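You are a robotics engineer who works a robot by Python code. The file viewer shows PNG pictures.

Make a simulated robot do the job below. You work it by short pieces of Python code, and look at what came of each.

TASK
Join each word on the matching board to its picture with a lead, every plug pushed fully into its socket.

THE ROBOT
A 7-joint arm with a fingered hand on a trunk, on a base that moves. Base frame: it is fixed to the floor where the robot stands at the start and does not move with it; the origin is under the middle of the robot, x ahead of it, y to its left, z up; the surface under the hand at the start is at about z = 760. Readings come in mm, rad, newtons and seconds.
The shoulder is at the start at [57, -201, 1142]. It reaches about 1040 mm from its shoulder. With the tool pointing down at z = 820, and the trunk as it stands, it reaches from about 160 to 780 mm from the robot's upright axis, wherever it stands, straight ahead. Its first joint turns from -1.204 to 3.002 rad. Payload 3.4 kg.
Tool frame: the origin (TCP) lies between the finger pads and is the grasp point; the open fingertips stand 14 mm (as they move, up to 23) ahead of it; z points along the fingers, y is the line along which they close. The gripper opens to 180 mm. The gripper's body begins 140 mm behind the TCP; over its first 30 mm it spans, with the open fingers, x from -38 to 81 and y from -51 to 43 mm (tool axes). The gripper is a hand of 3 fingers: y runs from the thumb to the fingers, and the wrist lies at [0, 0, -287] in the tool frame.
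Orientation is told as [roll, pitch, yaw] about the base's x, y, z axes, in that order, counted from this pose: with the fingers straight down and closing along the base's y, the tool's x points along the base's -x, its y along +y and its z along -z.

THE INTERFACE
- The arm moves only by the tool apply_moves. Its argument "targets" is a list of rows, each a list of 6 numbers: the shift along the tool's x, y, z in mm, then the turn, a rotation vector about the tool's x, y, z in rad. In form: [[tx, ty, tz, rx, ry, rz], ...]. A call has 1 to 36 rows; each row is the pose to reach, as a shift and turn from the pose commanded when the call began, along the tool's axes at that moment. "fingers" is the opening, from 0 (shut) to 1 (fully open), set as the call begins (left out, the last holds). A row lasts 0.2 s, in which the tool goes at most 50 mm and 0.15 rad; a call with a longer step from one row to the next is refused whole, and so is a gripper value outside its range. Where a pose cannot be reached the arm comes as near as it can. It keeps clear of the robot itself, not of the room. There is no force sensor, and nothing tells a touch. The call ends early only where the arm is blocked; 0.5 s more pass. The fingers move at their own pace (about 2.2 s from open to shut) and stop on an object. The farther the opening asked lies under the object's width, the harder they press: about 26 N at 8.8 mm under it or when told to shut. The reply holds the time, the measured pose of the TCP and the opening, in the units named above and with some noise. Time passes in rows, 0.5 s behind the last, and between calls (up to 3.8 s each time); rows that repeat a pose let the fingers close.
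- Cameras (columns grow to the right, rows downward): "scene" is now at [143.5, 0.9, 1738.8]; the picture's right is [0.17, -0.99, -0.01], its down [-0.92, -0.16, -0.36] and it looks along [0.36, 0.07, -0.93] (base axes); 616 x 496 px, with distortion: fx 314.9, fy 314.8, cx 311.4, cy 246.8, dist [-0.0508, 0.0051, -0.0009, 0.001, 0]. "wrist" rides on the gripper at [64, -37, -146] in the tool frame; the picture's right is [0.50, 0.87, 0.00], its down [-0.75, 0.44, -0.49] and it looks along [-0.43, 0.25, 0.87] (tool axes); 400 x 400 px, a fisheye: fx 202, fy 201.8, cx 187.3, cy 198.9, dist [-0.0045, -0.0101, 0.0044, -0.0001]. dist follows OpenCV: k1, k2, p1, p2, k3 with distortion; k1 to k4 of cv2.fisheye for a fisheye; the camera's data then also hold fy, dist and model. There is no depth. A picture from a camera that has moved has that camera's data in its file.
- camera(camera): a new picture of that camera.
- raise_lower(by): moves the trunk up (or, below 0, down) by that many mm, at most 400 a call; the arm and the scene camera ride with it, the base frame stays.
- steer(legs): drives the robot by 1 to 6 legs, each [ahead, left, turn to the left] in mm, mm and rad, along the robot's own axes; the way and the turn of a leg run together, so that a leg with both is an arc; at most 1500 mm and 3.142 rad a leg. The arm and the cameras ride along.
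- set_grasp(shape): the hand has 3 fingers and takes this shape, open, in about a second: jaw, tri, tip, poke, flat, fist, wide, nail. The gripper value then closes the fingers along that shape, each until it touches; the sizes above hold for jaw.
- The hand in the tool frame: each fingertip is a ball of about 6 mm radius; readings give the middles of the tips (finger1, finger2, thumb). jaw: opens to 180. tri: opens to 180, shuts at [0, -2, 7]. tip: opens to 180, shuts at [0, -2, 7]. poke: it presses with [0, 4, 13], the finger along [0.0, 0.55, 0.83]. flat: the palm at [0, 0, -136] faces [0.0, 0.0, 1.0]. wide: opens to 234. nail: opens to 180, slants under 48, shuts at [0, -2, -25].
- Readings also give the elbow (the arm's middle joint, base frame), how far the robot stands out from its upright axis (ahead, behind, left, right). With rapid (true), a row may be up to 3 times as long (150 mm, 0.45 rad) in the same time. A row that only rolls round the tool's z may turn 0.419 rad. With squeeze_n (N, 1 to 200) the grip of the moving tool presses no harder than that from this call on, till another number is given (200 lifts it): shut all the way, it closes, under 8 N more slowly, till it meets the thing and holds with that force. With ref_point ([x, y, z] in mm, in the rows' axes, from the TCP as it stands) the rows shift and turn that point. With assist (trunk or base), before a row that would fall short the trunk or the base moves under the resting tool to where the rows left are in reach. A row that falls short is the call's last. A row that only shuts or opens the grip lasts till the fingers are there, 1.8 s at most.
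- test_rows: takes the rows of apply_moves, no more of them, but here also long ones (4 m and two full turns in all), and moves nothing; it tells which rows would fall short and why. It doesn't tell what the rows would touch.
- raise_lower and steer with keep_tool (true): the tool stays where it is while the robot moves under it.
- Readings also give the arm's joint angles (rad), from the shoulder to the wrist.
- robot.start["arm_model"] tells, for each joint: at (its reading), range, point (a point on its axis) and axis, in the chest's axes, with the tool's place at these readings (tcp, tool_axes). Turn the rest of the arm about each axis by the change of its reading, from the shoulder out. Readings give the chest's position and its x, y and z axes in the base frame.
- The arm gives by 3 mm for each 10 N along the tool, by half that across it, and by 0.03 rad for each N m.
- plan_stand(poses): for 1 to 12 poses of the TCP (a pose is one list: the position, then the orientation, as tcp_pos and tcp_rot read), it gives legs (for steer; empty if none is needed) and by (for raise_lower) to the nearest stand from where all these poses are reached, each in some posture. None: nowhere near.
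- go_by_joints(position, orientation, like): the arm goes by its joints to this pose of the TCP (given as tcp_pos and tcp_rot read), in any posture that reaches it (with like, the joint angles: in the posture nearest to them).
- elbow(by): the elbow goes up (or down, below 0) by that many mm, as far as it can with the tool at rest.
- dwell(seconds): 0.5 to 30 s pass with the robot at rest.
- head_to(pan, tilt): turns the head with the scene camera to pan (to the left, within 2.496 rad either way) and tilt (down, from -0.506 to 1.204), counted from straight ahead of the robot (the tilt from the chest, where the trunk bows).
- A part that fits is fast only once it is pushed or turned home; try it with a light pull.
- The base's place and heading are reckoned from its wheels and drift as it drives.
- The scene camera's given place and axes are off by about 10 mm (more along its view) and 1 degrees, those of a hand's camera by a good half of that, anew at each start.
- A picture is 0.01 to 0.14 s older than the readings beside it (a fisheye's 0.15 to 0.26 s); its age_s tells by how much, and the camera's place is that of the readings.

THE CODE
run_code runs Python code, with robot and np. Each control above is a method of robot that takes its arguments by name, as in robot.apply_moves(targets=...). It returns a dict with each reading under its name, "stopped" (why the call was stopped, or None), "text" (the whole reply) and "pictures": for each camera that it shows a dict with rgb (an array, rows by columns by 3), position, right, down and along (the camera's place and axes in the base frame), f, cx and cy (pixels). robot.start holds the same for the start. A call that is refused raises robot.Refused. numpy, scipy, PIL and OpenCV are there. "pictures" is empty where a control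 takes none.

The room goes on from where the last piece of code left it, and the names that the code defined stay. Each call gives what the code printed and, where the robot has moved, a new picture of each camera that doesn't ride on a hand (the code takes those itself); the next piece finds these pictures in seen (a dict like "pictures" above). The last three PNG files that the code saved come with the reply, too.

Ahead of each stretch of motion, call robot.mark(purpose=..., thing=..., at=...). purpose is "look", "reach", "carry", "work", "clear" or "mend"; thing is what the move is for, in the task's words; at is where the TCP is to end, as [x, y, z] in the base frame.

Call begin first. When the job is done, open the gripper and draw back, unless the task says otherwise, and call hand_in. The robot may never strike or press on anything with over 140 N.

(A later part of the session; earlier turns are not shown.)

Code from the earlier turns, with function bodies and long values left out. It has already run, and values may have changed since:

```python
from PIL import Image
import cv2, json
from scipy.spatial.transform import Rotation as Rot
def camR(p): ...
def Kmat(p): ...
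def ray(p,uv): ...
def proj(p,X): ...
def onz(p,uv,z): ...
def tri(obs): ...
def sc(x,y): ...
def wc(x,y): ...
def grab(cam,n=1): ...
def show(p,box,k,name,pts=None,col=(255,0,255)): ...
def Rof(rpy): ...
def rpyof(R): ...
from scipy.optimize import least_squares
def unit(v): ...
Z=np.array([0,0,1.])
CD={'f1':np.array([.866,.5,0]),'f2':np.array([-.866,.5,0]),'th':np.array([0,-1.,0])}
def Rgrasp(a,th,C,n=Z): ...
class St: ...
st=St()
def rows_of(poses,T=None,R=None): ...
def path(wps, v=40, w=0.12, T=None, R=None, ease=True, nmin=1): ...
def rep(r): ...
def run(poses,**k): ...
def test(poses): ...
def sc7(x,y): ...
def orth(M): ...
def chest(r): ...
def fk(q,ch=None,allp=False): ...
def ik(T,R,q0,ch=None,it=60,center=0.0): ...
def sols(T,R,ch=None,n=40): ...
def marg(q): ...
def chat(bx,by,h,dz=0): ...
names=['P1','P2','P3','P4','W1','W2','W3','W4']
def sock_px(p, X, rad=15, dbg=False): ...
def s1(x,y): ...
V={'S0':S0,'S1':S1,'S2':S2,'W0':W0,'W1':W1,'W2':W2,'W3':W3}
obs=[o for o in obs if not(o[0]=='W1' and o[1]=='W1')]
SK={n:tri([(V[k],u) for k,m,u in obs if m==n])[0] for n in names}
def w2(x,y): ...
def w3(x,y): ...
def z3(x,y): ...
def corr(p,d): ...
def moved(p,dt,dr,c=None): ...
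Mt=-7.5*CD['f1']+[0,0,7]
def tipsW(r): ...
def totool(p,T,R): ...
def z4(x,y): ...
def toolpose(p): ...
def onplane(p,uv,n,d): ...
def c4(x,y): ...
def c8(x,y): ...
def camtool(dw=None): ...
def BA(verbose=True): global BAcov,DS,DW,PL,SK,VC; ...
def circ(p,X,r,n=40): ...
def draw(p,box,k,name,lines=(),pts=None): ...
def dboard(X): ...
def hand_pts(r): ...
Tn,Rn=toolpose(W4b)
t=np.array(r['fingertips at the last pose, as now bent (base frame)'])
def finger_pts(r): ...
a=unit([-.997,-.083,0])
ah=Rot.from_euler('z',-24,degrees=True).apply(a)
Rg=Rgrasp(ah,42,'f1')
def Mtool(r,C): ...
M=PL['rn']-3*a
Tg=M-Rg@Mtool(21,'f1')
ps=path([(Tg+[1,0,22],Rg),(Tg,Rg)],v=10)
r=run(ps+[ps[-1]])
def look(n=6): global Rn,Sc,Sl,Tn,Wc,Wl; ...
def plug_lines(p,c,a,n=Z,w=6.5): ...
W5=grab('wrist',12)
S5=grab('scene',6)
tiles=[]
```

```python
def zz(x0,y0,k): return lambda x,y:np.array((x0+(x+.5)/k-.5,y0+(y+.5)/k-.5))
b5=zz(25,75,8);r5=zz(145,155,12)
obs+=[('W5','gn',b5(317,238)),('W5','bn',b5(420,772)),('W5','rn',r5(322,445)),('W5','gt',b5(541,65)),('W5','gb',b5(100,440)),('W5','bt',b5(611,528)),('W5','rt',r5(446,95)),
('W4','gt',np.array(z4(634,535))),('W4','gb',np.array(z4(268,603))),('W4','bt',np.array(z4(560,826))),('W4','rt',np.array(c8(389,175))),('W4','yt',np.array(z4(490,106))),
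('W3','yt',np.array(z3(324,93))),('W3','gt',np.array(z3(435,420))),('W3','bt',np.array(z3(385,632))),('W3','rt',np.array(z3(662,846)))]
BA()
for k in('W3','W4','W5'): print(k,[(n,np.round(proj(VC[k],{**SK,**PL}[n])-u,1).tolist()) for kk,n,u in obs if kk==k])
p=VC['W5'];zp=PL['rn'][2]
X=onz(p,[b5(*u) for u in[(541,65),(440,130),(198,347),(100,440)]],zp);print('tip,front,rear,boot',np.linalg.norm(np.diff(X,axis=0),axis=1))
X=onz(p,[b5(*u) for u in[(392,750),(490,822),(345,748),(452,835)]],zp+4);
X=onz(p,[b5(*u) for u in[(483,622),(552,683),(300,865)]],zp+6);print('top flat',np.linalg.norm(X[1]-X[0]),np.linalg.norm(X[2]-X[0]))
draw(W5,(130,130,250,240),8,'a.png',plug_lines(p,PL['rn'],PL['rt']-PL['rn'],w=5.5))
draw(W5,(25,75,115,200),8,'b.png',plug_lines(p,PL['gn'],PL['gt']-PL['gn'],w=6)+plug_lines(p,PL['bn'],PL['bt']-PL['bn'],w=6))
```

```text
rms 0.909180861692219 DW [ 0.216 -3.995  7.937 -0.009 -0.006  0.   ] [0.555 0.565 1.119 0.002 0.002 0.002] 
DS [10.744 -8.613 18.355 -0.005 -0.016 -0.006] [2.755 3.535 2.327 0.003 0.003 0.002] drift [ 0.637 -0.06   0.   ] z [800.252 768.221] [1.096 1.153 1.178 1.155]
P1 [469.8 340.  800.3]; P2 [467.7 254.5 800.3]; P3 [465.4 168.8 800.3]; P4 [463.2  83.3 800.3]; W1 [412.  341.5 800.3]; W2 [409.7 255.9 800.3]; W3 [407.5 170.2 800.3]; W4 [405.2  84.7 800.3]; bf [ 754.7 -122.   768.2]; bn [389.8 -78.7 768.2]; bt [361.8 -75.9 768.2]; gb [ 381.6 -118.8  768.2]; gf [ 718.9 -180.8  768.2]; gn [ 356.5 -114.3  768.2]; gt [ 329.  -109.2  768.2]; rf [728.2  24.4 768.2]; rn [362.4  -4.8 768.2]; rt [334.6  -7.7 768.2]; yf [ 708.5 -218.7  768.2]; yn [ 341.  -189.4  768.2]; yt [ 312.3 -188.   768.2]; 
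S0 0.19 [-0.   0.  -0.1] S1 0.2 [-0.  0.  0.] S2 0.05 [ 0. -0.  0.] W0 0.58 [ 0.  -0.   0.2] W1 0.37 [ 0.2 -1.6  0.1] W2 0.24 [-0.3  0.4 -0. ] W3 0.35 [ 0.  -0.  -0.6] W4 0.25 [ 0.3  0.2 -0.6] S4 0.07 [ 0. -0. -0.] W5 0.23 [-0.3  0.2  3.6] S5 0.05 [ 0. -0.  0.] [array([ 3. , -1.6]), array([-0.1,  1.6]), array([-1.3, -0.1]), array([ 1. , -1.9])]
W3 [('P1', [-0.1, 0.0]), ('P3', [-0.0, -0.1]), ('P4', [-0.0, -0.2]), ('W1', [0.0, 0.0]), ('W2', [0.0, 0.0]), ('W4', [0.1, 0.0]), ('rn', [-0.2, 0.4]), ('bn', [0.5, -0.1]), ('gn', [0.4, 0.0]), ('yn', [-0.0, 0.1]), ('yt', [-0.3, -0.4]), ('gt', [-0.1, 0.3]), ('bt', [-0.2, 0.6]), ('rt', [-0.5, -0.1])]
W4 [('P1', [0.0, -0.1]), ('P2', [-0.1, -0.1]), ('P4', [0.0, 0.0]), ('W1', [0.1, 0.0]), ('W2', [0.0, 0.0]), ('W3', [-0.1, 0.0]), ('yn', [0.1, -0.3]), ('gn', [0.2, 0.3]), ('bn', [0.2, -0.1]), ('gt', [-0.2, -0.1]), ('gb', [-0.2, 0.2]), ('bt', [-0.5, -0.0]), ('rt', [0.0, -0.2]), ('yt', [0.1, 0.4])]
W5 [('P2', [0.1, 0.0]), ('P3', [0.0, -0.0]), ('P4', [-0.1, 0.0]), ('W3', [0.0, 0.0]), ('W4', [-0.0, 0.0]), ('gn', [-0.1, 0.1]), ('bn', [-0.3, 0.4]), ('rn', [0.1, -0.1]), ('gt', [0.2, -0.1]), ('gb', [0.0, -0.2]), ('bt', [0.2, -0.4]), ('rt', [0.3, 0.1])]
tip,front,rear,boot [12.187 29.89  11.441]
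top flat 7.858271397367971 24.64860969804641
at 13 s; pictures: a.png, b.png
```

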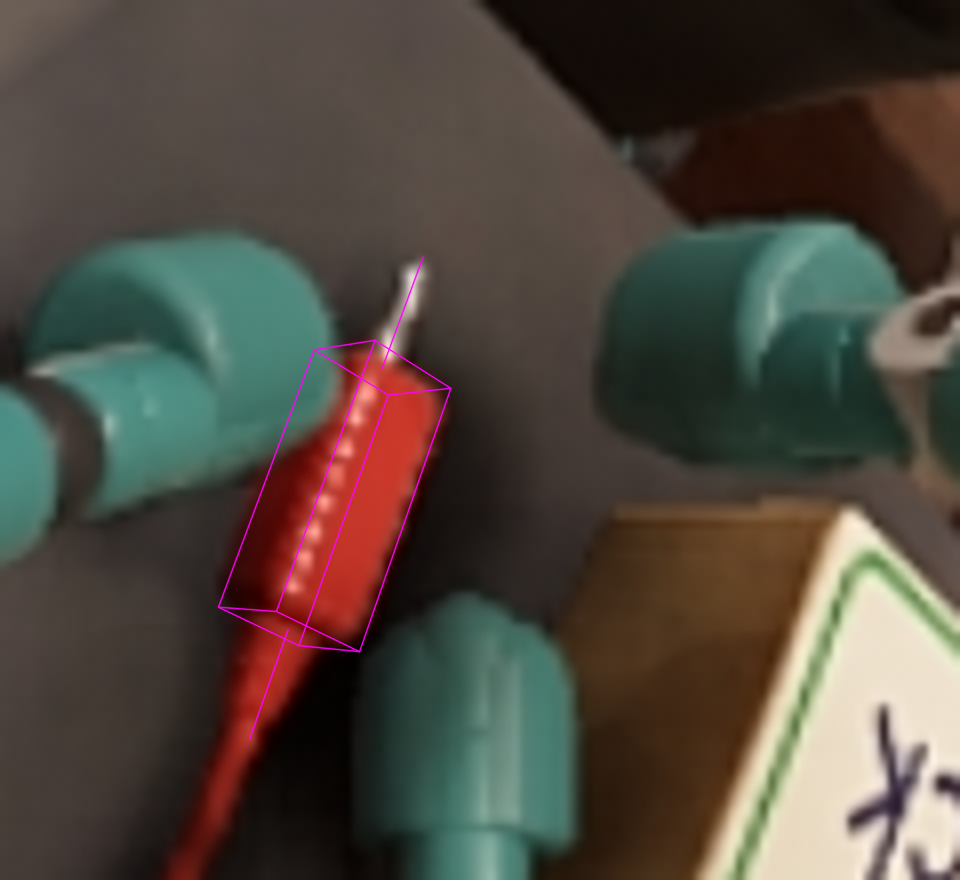

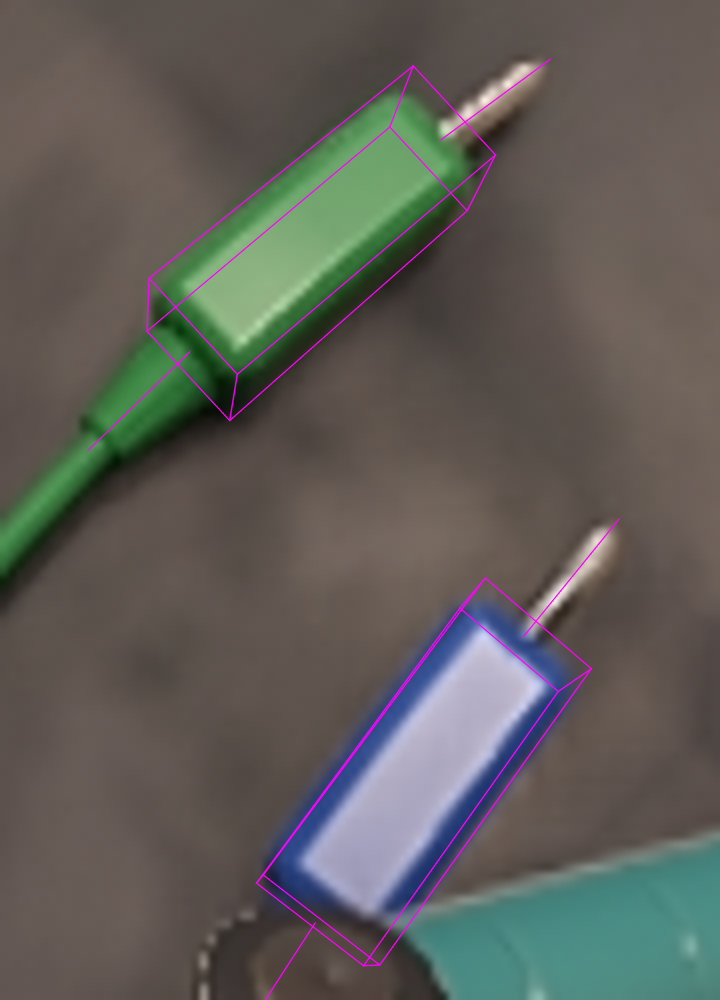

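```python
r=robot.dwell(seconds=0.5);st.last=r;rep(r);look(10)
print(Tn+np.array(r['fingertips'])@Rn.T)
print([np.round(sock_px(Wc,SK[n])-proj(Wc,SK[n]),2) for n in['P3','P4','W3','W4']])
def plug_lines(p,c,a,n=Z,w=5.6):
    a=unit(a);n=unit(n-a*(a@n));b=np.cross(n,a);L=[]
    cs=[(1,1),(1,-1),(-1,-1),(-1,1),(1,1)]
    for e in(14,-14): L.append(proj(p,[c+e*a+w*(i*n+j*b) for i,j in cs]))
    for i,j in cs[:4]: L.append(proj(p,[c+e*a+w*(i*n+j*b) for e in(14,-14)]))
    L.append(proj(p,[c+14.5*a,c+28.2*a]));L.append(proj(p,[c-14.5*a,c-26*a]));return L
draw(Wl,(130,130,250,240),8,'a.png',plug_lines(Wc,PL['rn'],PL['rt']-PL['rn'])+[circ(camtool(),np.array(X),6.3) for X in r['fingertips']])
```

```text
t 13.5 stopped None tcp [363.1  -3.  785.8] err(base) [-0.468  0.876  1.679] rot err [ 0.    -0.001 -0.001] grip 29.0
  tips [[18.0, 10.3, 7.0], [-18.4, 11.2, 7.7], [0.2, -20.9, 7.1]] q [1.281, 0.724, -1.943, 1.257, -1.002, 1.538, 1.763] elbow [313.4, -263.9, 1160.0]
cam-tool [362.641  -2.564 783.419] [-0.927  1.312 -0.701] [-0.    -0.001 -0.003]
[[344.614   3.71  794.131]
 [370.061  14.857 770.585]
 [358.106 -20.266 771.035]]
[array([-1.29, -0.3 ]), array([-1.51, -0.43]), array([-1.38, -0.24]), array([-1.68, -0.29])]
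at 13 s; pictures: scene, a.png
```

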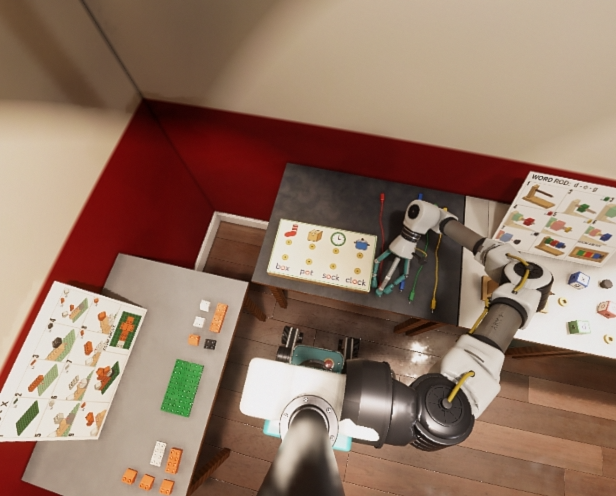

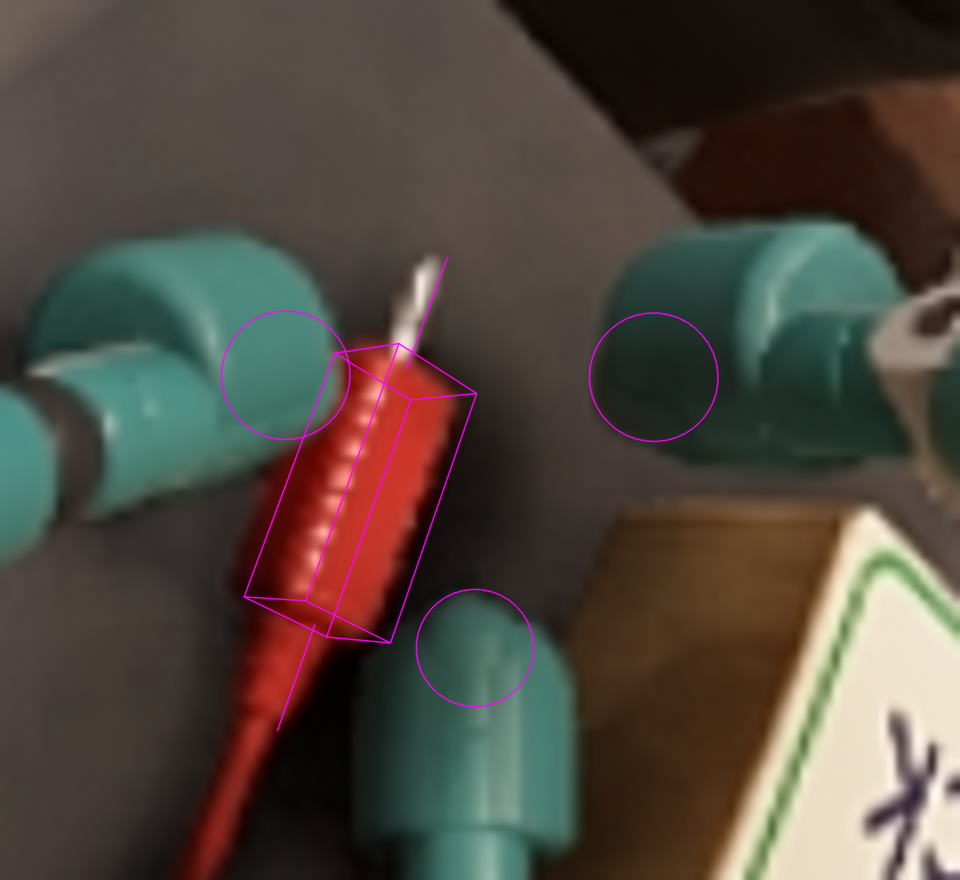

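```python
W5o=W5;W5=Wl;V['W5']=W5
def track(p0,p1,uv,h=7):
    g0=p0['rgb'].astype(np.float32);g1=p1['rgb'].astype(np.float32)
    def pat(g,u): return cv2.getRectSubPix(g,(2*h+1,2*h+1),(float(u[0]),float(u[1])))
    t=pat(g0,uv);best=min(((np.sum((pat(g1,np.array(uv)+[i,j])-t)**2),i,j) for i in np.arange(-4,6,.25) for j in np.arange(-3,3,.25)))
    return np.array(uv)+best[1:]
new=[]
for k,n,u in obs:
    if k=='W5':
        u2=sock_px(Wc,SK[n]) if n in names else track(W5o,W5,u,h=5 if n[1]!='n' else 11);print(n,u2-u,end=';');u=u2
    new.append((k,n,u))
obs=new
c5=zz(130,130,8)
tobs=[(np.array([18.2,10.7,7.1]),c5(655,380),.8),(np.array([-18.2,11,7.2]),c5(472,648),.6),(np.array([0,-21.1,7.1]),c5(281,378),.8),(np.array([-82.3,48,7.7]),(187.7,269.0),1.0)]
BA()
```

```text
P2 [0.952 0.528];P3 [1.194 0.628];P4 [1.412 0.904];W3 [1.314 0.441];W4 [1.659 0.544];gn [-0.5 -1. ];bn [-1.  1.];rn [1.25 0.  ];gt [-0.25 -1.  ];gb [-0.25 -1.25];bt [ 0.75 -1.25];rt [ 1.5 -0.5];rms 0.7681799427085826 DW [ 0.302 -4.345  8.649 -0.009 -0.006 -0.   ] [0.421 0.418 1.037 0.002 0.002 0.002] 
DS [11.546 -7.479 19.713 -0.005 -0.017 -0.007] [2.731 3.496 2.23  0.003 0.003 0.002] drift [0.66  0.194 0.001] z [800.262 768.155] [0.971 1.02  1.104 1.07 ]
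P1 [469.2 339.5 800.3]; P2 [467.2 254.  800.3]; P3 [464.9 168.5 800.3]; P4 [462.7  83.1 800.3]; W1 [411.5 340.9 800.3]; W2 [409.2 255.5 800.3]; W3 [407.1 169.9 800.3]; W4 [404.8  84.5 800.3]; bf [ 754.  -121.7  768.2]; bn [390.  -78.7 768.2]; bt [361.2 -75.8 768.2]; gb [ 381.1 -118.6  768.2]; gf [ 718.3 -180.3  768.2]; gn [ 356.4 -114.2  768.2]; gt [ 329.1 -109.1  768.2]; rf [727.5  24.5 768.2]; rn [362.1  -4.8 768.2]; rt [334.1  -7.7 768.2]; yf [ 707.9 -218.2  768.2]; yn [ 340.9 -189.1  768.2]; yt [ 312.3 -187.7  768.2]; 
S0 0.18 [ 0.   0.  -0.1] S1 0.2 [-0.  0.  0.] S2 0.05 [ 0. -0.  0.] W0 0.58 [ 0.  -0.   0.2] W1 0.39 [ 0.2 -1.5  0.1] W2 0.24 [-0.3  0.5 -0.1] W3 0.31 [ 0.1 -0.  -0.6] W4 0.25 [ 0.4  0.2 -0.4] S4 0.07 [ 0. -0. -0.] W5 0.18 [-0.5  0.2  1.7] S5 0.05 [ 0. -0.  0.] [array([ 0.3, -0.1]), array([0.1, 0.4]), array([-0.1, -0. ]), array([ 0.9, -1.4])]
at 13 s; pictures: none, as the robot has not moved
```

```python
lat=np.cross(ah,Z);print(lat)
f2t=np.array([-18.2,11,7.2]);F=st.T+st.R@f2t
ah2=Rot.from_euler('z',-18,degrees=True).apply(a);R2=Rgrasp(ah2,42,'f1')
dirn=unit([-.15,-1,0])
F1=F+dirn*5+[0,0,-3.3];F2=F+dirn*18+[0,0,-3.3]
ps=path([(F1-st.R@f2t,st.R),(F2-R2@f2t,R2)],v=4)
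print(len(ps),[round(float((dboard(T+hand_pts(21)['f2'][0]@R.T)-hand_pts(21)['f2'][1]).min()),1) for T,R in ps])
robot.mark(purpose='reach',thing='red lead, near plug',at=ps[-1][0].tolist())
r=run(ps+[ps[-1]]*2)
look(8)
def localize(p,ns,verbose=True):
    # refine the hand camera's pose on the visible sockets
    p=corr(p,DW);us=[sock_px(p,SK[n]) for n in ns];X=np.array([SK[n] for n in ns]);T,R=toolpose(Wl)
    f=lambda x:np.r_[((proj(moved(p,x[:3],x[3:],T),X)-us)/.15).ravel(),x[:3]/1.0,x[3:]/.002]
    o=least_squares(f,np.zeros(6),loss='soft_l1',f_scale=2,x_scale='jac');x=o.x
    if verbose: print('loc',x,(o.fun[:-6]*.15).round(2))
    return moved(p,x[:3],x[3:],T),T+x[:3],Rot.from_rotvec(x[3:]).as_matrix()@R
Wc,Tn,Rn=localize(Wl,['P3','P4','W3','W4'])
print(Tn-st.T,Tn+np.array(r['fingertips'])@Rn.T)
draw(Wl,(130,130,250,240),8,'a.png',[circ(camtool(),np.array(X),6) for X in r['fingertips']]);show(Sl,(350,210,450,320),8,'c.png')
```

```text
[ 0.33   0.944 -0.   ]
6 [6.7, 10.0, 11.4, 12.8, 14.5, 15.5]
t 15.1 stopped None tcp [362.6 -22.4 783.1] err(base) [-0.125 -0.025  2.279] rot err [ 0.003  0.003 -0.001] grip 29.0
  tips [[18.0, 10.3, 7.0], [-18.3, 10.7, 8.5], [0.2, -20.9, 7.1]] q [1.29, 0.698, -1.96, 1.216, -1.044, 1.595, 1.67] elbow [321.7, -254.3, 1156.7]
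cam-tool [362.046 -22.281 781.138] [-0.679  0.094  0.317] [0.002 0.004 0.002]
loc [ 0.444  0.62   0.994  0.001  0.001 -0.002] [-0.03  0.05 -0.04 -0.1   0.02  0.12  0.08 -0.01]
[-0.235  0.714  1.31 ] [[343.947 -17.399 792.951]
 [367.345  -3.854 768.678]
 [359.821 -39.703 769.696]]
at 15 s; pictures: scene, a.png, c.png
```

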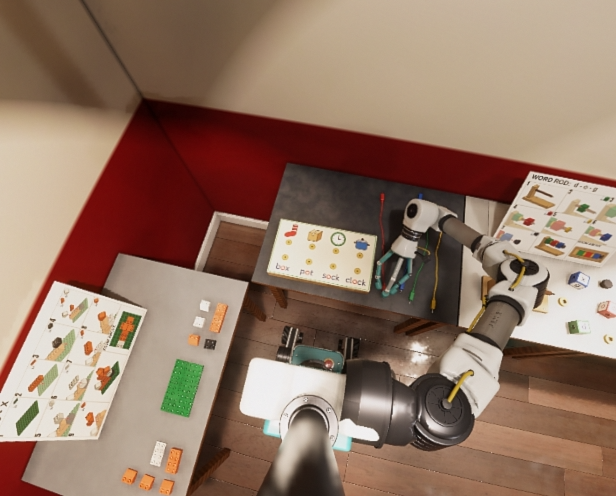

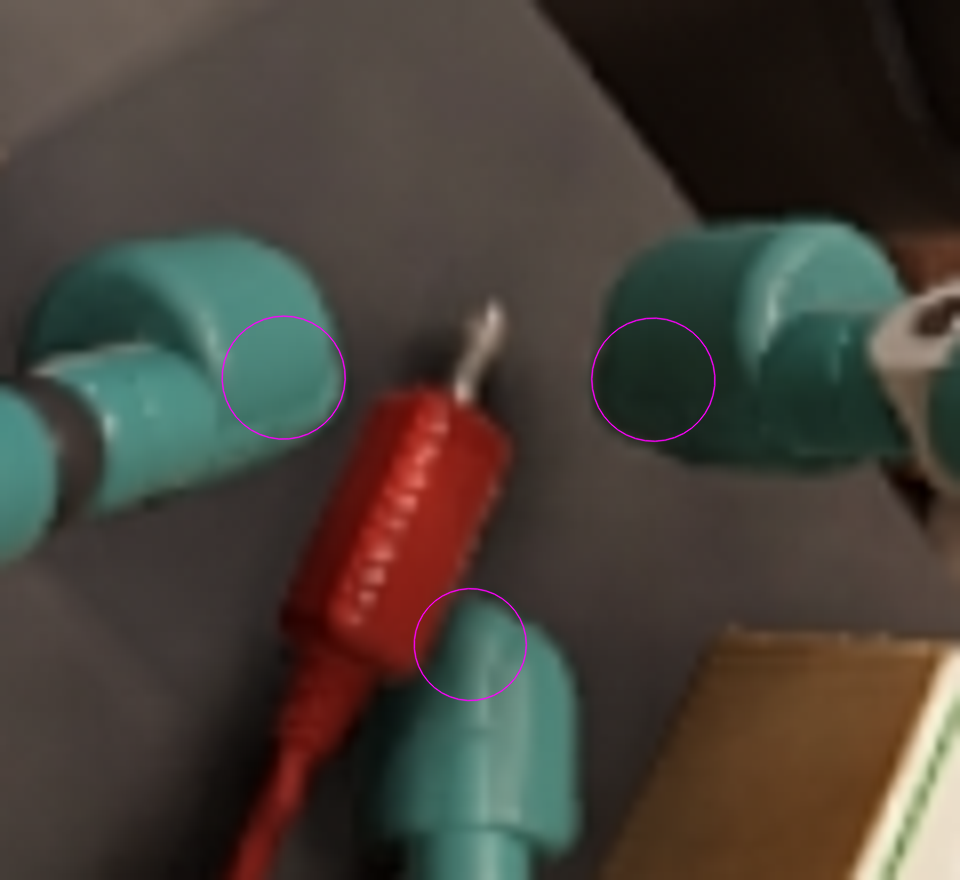

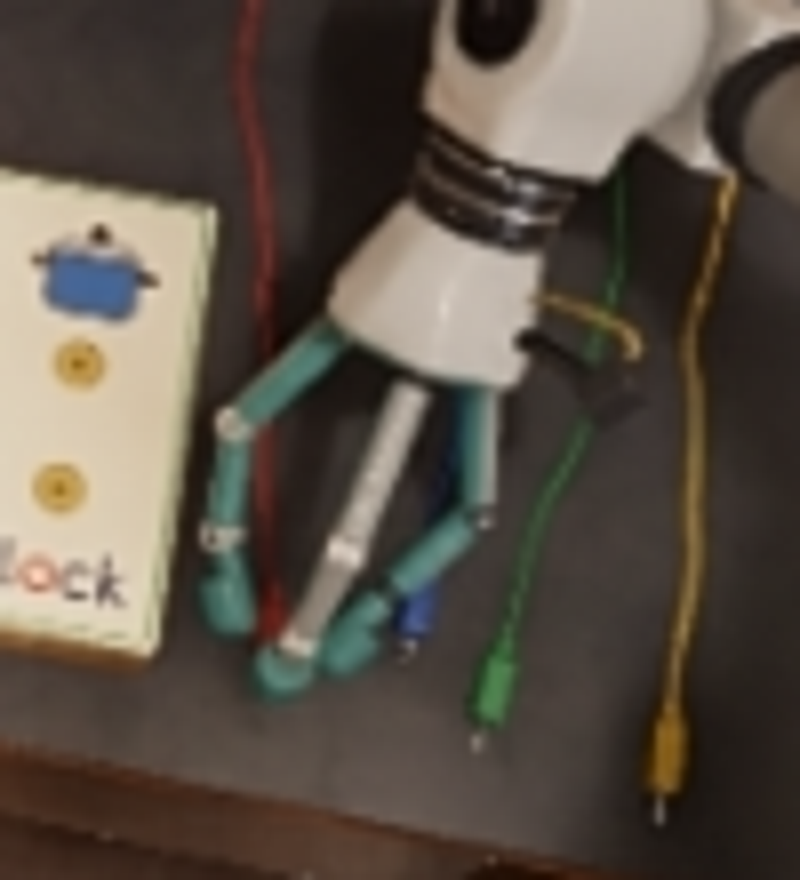

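```python
zp=PL['rn'][2];zt=zp-6
X=onz(Wc,[c5(496,300),c5(398,535),c5(296,752)],zp);print(X,np.linalg.norm(np.diff(X,axis=0),axis=1))
a=unit(X[0]-X[2]);pc=(X[0]-28.2*a+X[1]+X[2]+26*a)/3;print(pc,a,np.degrees(np.arctan2(a[1],-a[0])),np.degrees(np.arctan2(ah2[1],-ah2[0])))
draw(Wl,(130,130,250,240),8,'a.png',plug_lines(Wc,pc,a))
M=pc-8*a
for ps_ in(0,4,8):
    R=Rgrasp(Rot.from_euler('z',-ps_,degrees=True).apply(a),42,'f1');T=M-R@Mtool(14,'f1')
    print(ps_,[round(float((dboard(T+P@R.T)-rad).min()),1) for P,rad in [hand_pts(21)['f2'],hand_pts(14)['f2']]])
```

```text
[[334.539 -22.374 768.155]
 [363.304 -18.228 768.155]
 [388.298 -16.043 768.155]] [29.063 25.089]
[362.775 -18.796 768.155] [-0.993 -0.117  0.   ] -6.717037649234053 13.24111432980852
0 [-11.1, -8.8]
4 [-8.5, -7.2]
8 [-4.7, -3.2]
at 15 s; pictures: a.png
```

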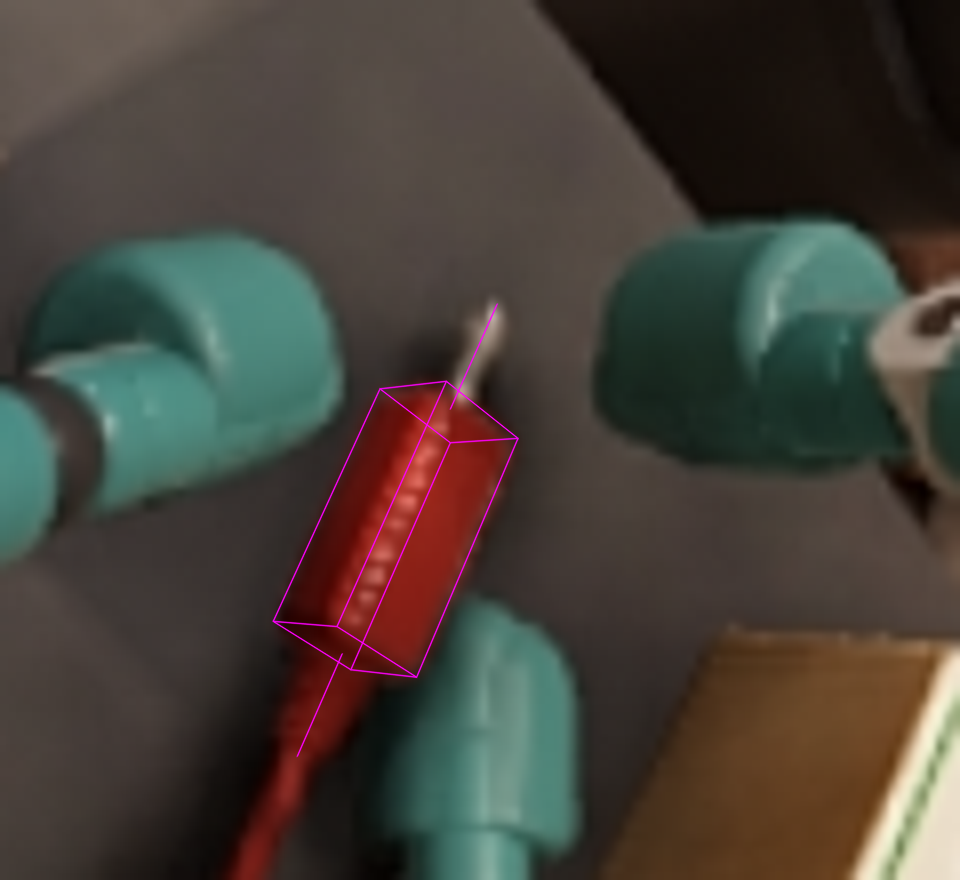

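```python
off=np.array([-.3,.7,1.2])
ah3=Rot.from_euler('z',-7,degrees=True).apply(a);R3=Rgrasp(ah3,47,'f1')
M=pc-7.5*a+[0,-11,0];M[2]=zt+7.0
T3=M-R3@Mtool(13.9,'f1')
ps=path([(T3-off,R3)],v=4,w=.06)
hp=hand_pts(16.2)
print(len(ps),[round(float((dboard(T+off+hp['f2'][0]@R.T)-hp['f2'][1]).min()),1) for T,R in ps],[round(float((T+off+R@hp['f2'][0][0])[2]-zt),1) for T,R in ps]);print((T3+hp['th'][0]@R3.T)[[0,4,9,13]])
robot.mark(purpose='reach',thing='red lead, near plug',at=T3.tolist())
r=run(ps+[ps[-1]]*2,fingers=20/180)
look(8);Wc,Tn,Rn=localize(Wl,['P3','P4','W3','W4'])
print(Tn-st.T,Tn+np.array(r['fingertips'])@Rn.T)
draw(Wl,(130,130,250,240),8,'a.png',[circ(camtool(),np.array(X),6) for X in r['fingertips']]);show(Sl,(350,210,450,320),8,'c.png')
```

```text
6 [15.2, 13.3, 11.7, 10.2, 8.9, 8.2] [8.8, 8.2, 7.6, 7.1, 6.5, 6.2]
[[370.996 -42.952 768.37 ]
 [385.802 -53.829 775.16 ]
 [400.609 -64.706 781.949]
 [420.372 -72.121 796.986]]
t 16.9 stopped None tcp [369.6 -30.4 778.8] err(base) [-0.751 -0.782  0.84 ] rot err [ 0.001 -0.    -0.003] grip 19.2
  tips [[12.5, 6.9, 5.8], [-12.0, 7.4, 5.8], [0.3, -14.5, 7.3]] q [1.361, 0.648, -2.016, 1.267, -1.155, 1.585, 1.583] elbow [340.1, -238.1, 1173.9]
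cam-tool [370.034 -30.671 778.157] [-0.317 -1.053  0.196] [ 0.     0.001 -0.002]
loc [ 1.464 -2.383  1.101 -0.001  0.001  0.003] [ 0.17 -0.53 -3.01  1.5  -0.08 -0.11  0.31 -0.02]
[ 1.147 -3.436  1.297] [[357.109 -33.271 784.772]
 [372.471 -20.654 770.443]
 [371.57  -45.767 769.158]]
at 17 s; pictures: scene, a.png, c.png
```

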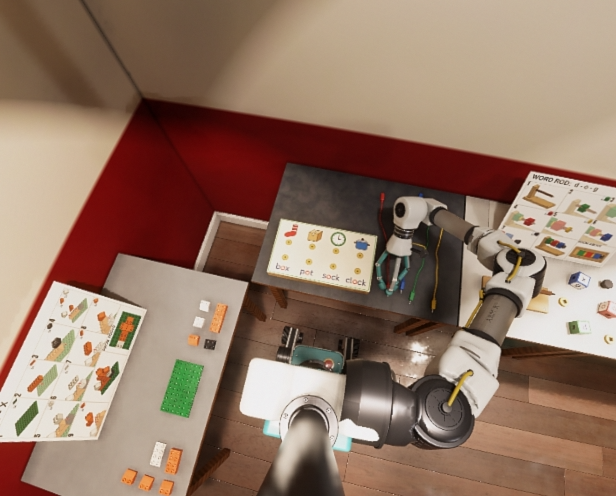

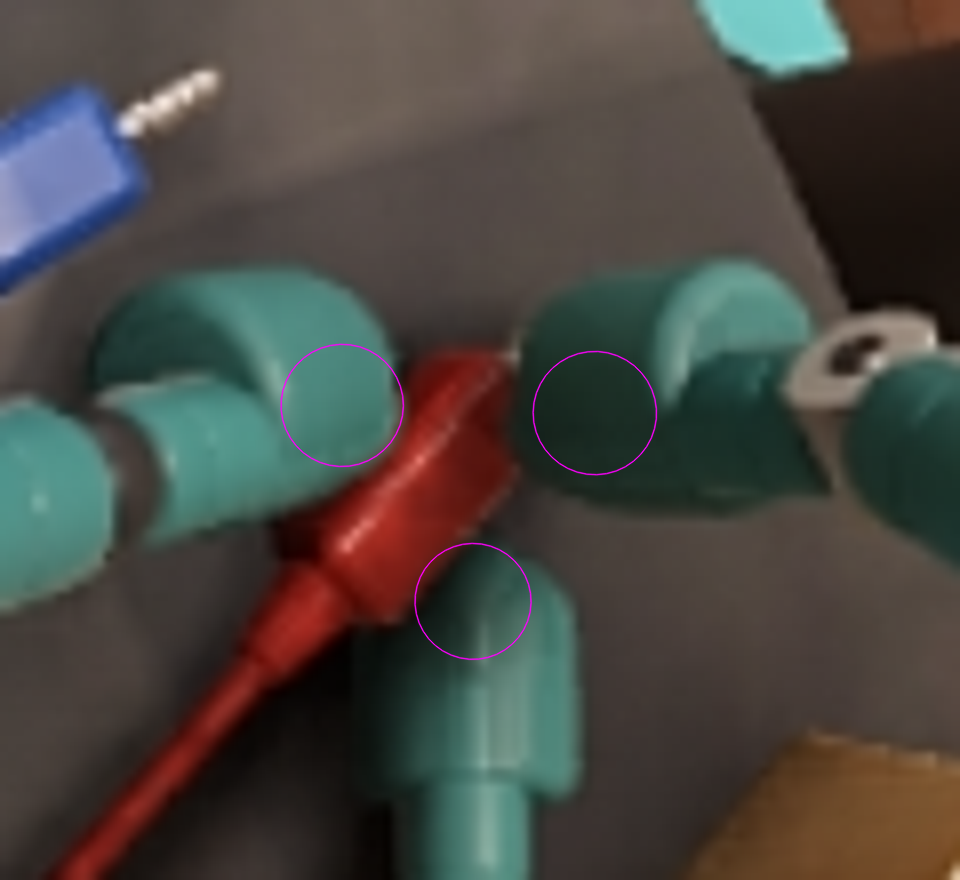

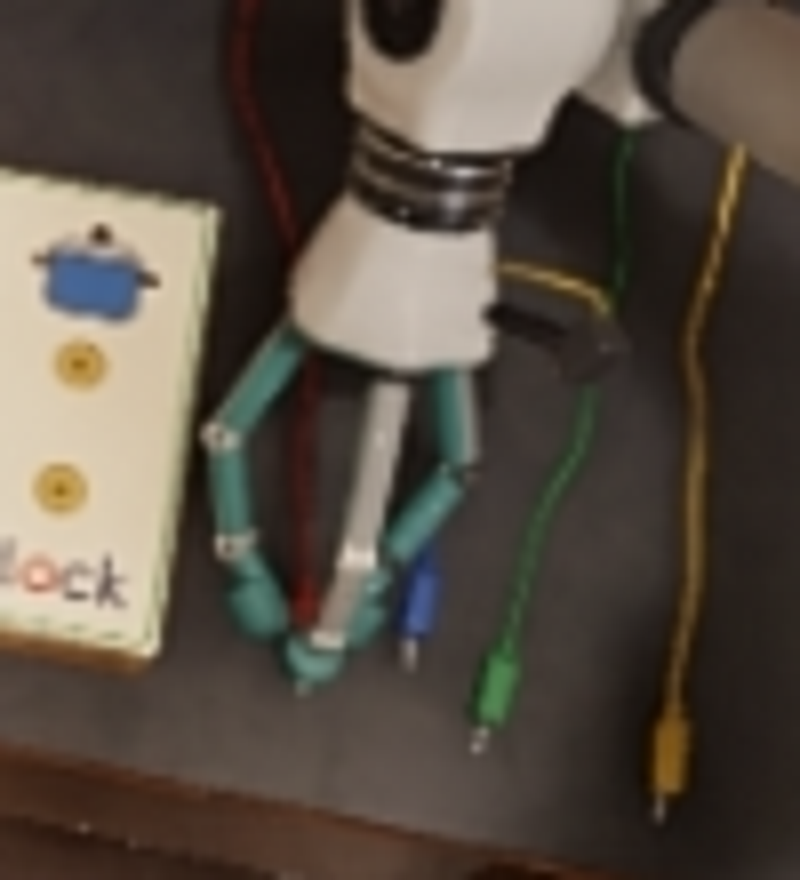

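```python
r=run([(st.T,st.R)]*2,fingers=0)
look(8);print(Tn+np.array(r['fingertips'])@Rn.T)
def tipsnow():
    t=np.array(robot.test_rows(targets=[[0,0,0,0,0,0]])['fingertips at the last pose, as now bent (base frame)']);return (t-st.T)@st.R
print(tipsnow())
draw(Wl,(130,130,250,240),8,'a.png',[circ(camtool(),np.array(X),6) for X in r['fingertips']]);show(Sl,(350,210,450,320),8,'c.png')
```

```text
t 18.1 stopped None tcp [368.9 -29.3 779. ] err(base) [-1.451  0.318  1.04 ] rot err [ 0.002  0.007 -0.003] grip 16.5
  tips [[1.7, 0.3, 2.1], [-7.4, 8.2, 5.9], [0.1, -10.1, 5.4]] q [1.363, 0.648, -2.014, 1.265, -1.15, 1.59, 1.581] elbow [340.6, -237.4, 1173.8]
cam-tool [369.086 -29.729 778.767] [-1.266 -0.111  0.807] [ 0.002  0.003 -0.001]
[[366.462 -30.302 778.344]
 [366.8   -18.899 772.911]
 [368.954 -38.508 771.411]]
[[ 2.344  0.893  2.255]
 [-7.301  8.032  5.999]
 [ 0.278 -9.521  5.302]]
at 18 s; pictures: scene, a.png, c.png
```

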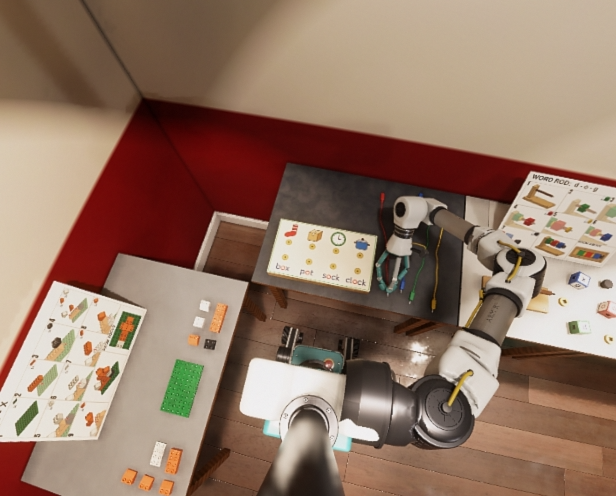

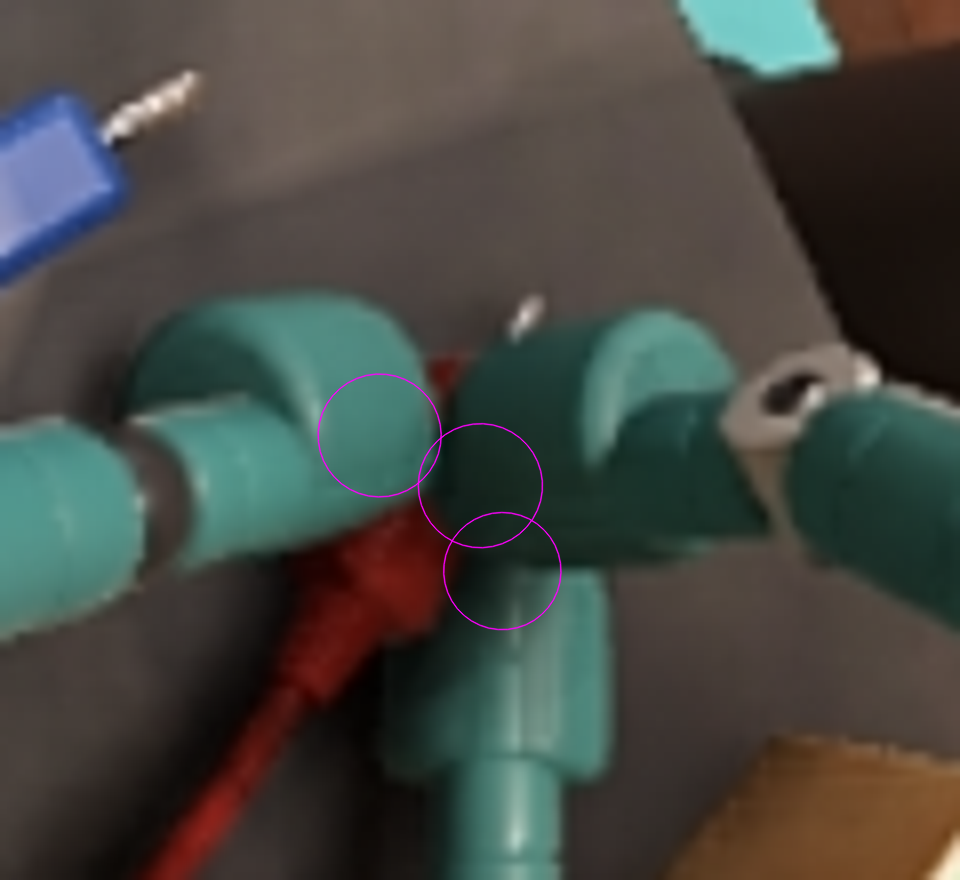

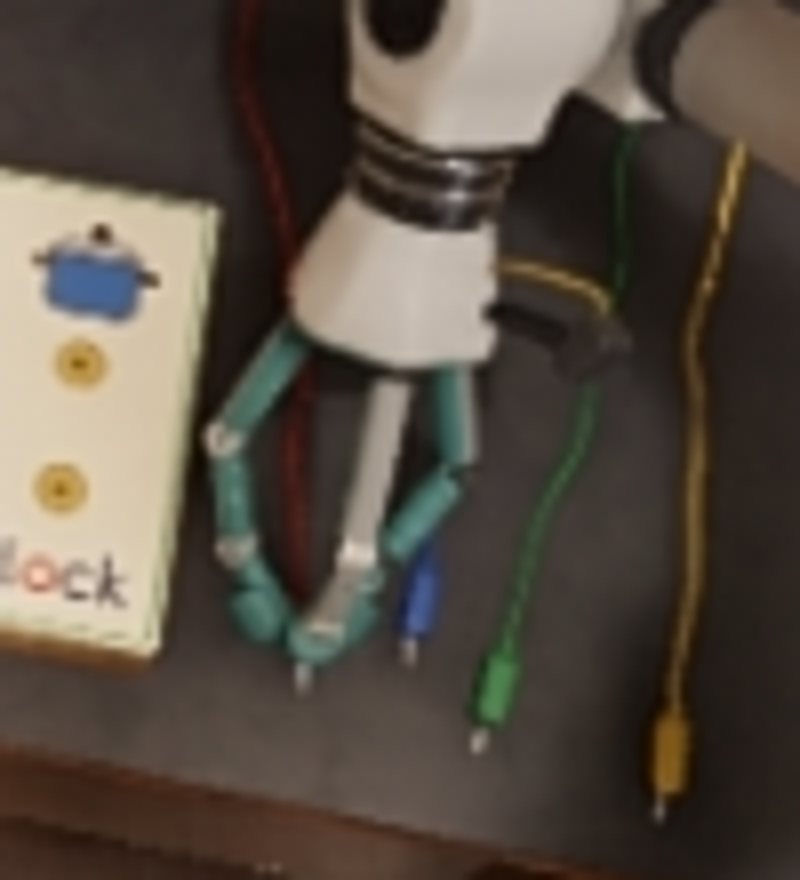

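```python
Wpre=Wl
robot.mark(purpose='carry',thing='red lead, near plug',at=(st.T+[3,0,55]).tolist())
ps=path([(st.T+[3,0,55],st.R)],v=9)
r=run(ps+[ps[-1]]*2)
look(8)
draw(Wl,(130,130,250,240),8,'a.png',[circ(camtool(),np.array(X),5) for X in r['fingertips']]);show(Sl,(350,180,450,320),8,'c.png');show(Wl,(0,0,400,400),2,'b.png')
```

```text
t 20.3 stopped None tcp [373.6 -29.3 833.6] err(base) [0.249 0.318 0.64 ] rot err [ 0.    -0.002 -0.002] grip 15.5
  tips [[-0.4, -0.1, 2.1], [-9.4, 6.5, 6.2], [-0.5, -10.9, 4.8]] q [1.443, 0.696, -1.988, 1.361, -1.134, 1.651, 1.641] elbow [334.6, -251.8, 1202.6]
cam-tool [373.145 -29.672 832.892] [-0.206 -0.054 -0.068] [ 0.    -0.002 -0.   ]
at 20 s; pictures: scene, a.png, c.png, b.png
```

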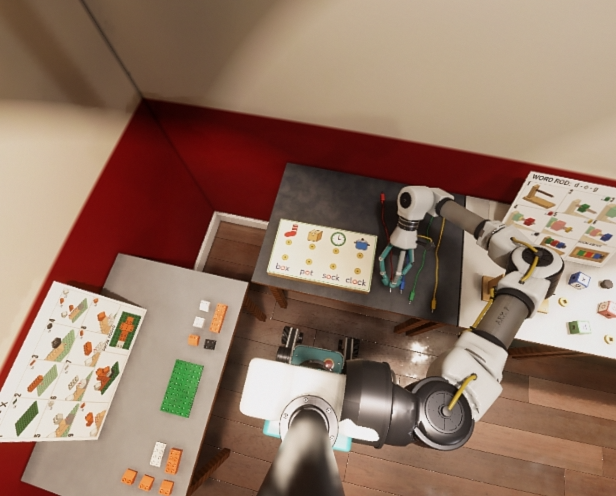

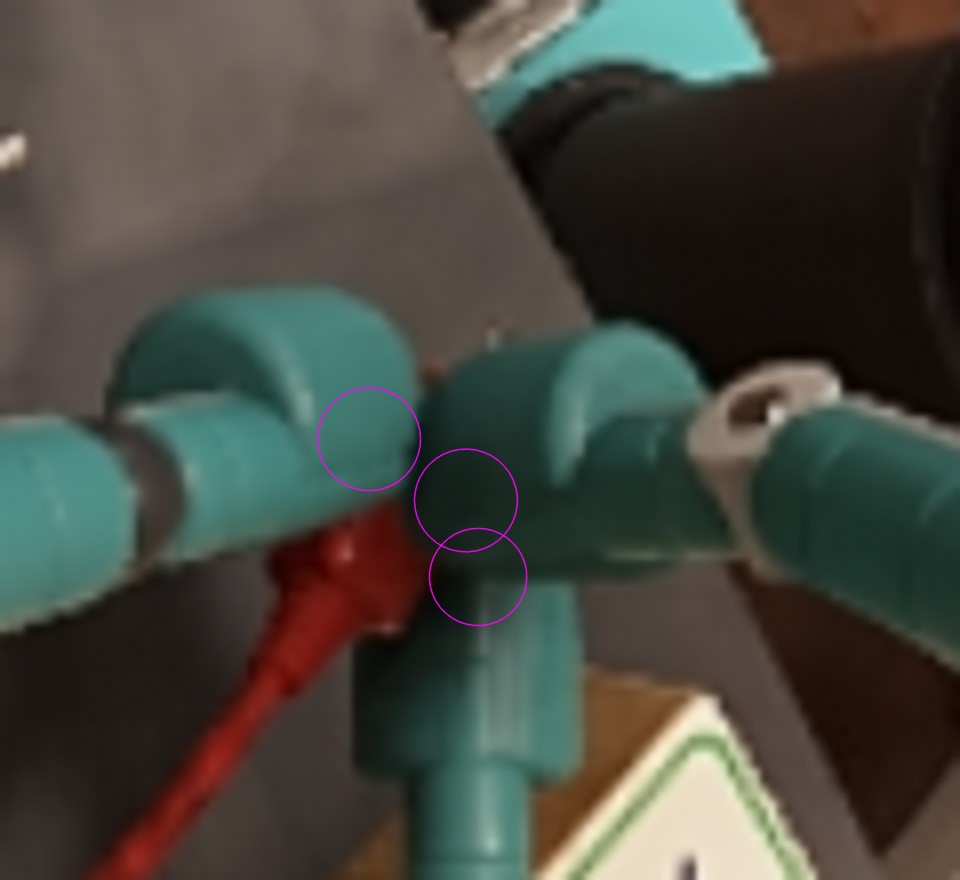

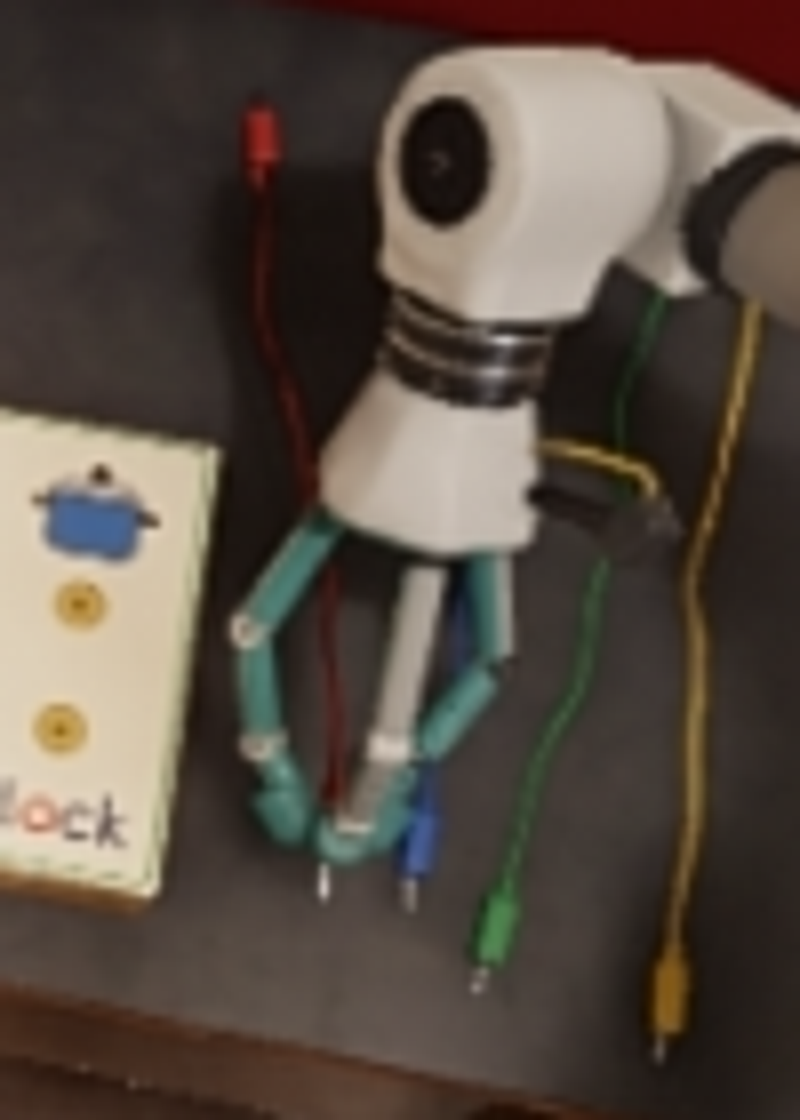

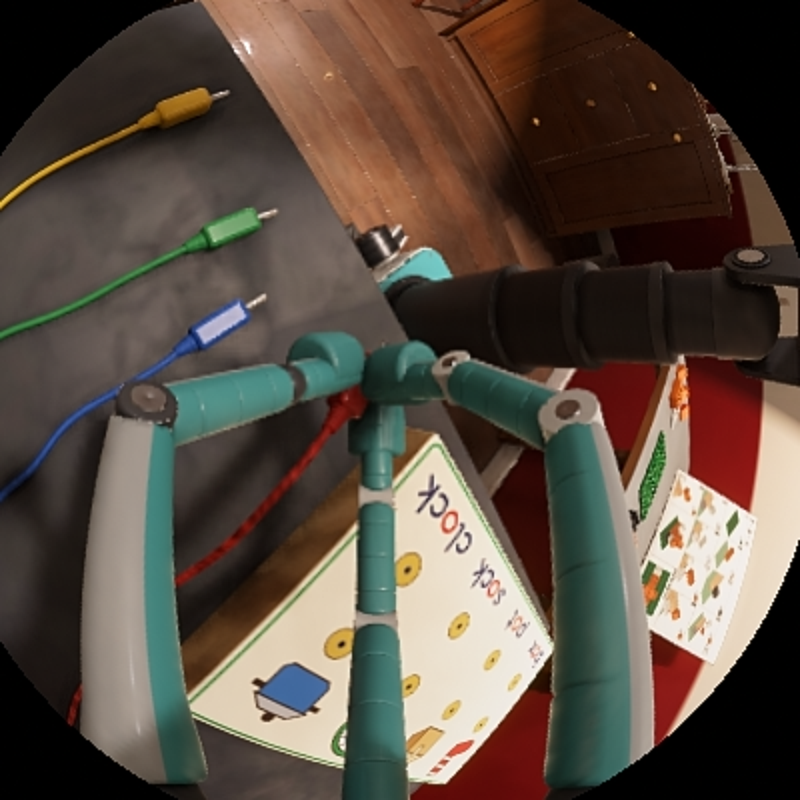

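```python
Wl=grab('wrist',14);Sl=grab('scene',14);Sc=corr(Sl,DS);Wh0=Wl
def gam(p,g=.6): q=dict(p);q['rgb']=(255*(p['rgb']/255.)**g).astype(np.uint8);return q
show(gam(Wl),(145,160,205,230),14,'a.png');show(Sl,(376,270,412,302),24,'b.png')
print([np.round(sock_px(Sc,SK[n])-proj(Sc,SK[n]),2) for n in names])
Wc,Tn,Rn=localize(Wl,['P2','W1','W2','W3'])
```

```text
[array([-0.07,  0.12]), array([-0.08,  0.13]), array([-0.09,  0.16]), array([-0.07,  0.11]), array([-0.12,  0.12]), array([-0.1 ,  0.04]), array([-0.13,  0.07]), array([-0.1 ,  0.02])]
loc [ 0.021  0.524  0.765  0.     0.    -0.001] [-0.05 -0.05 -0.02  0.04  0.03  0.    0.06  0.02]
at 20 s; pictures: a.png, b.png
```

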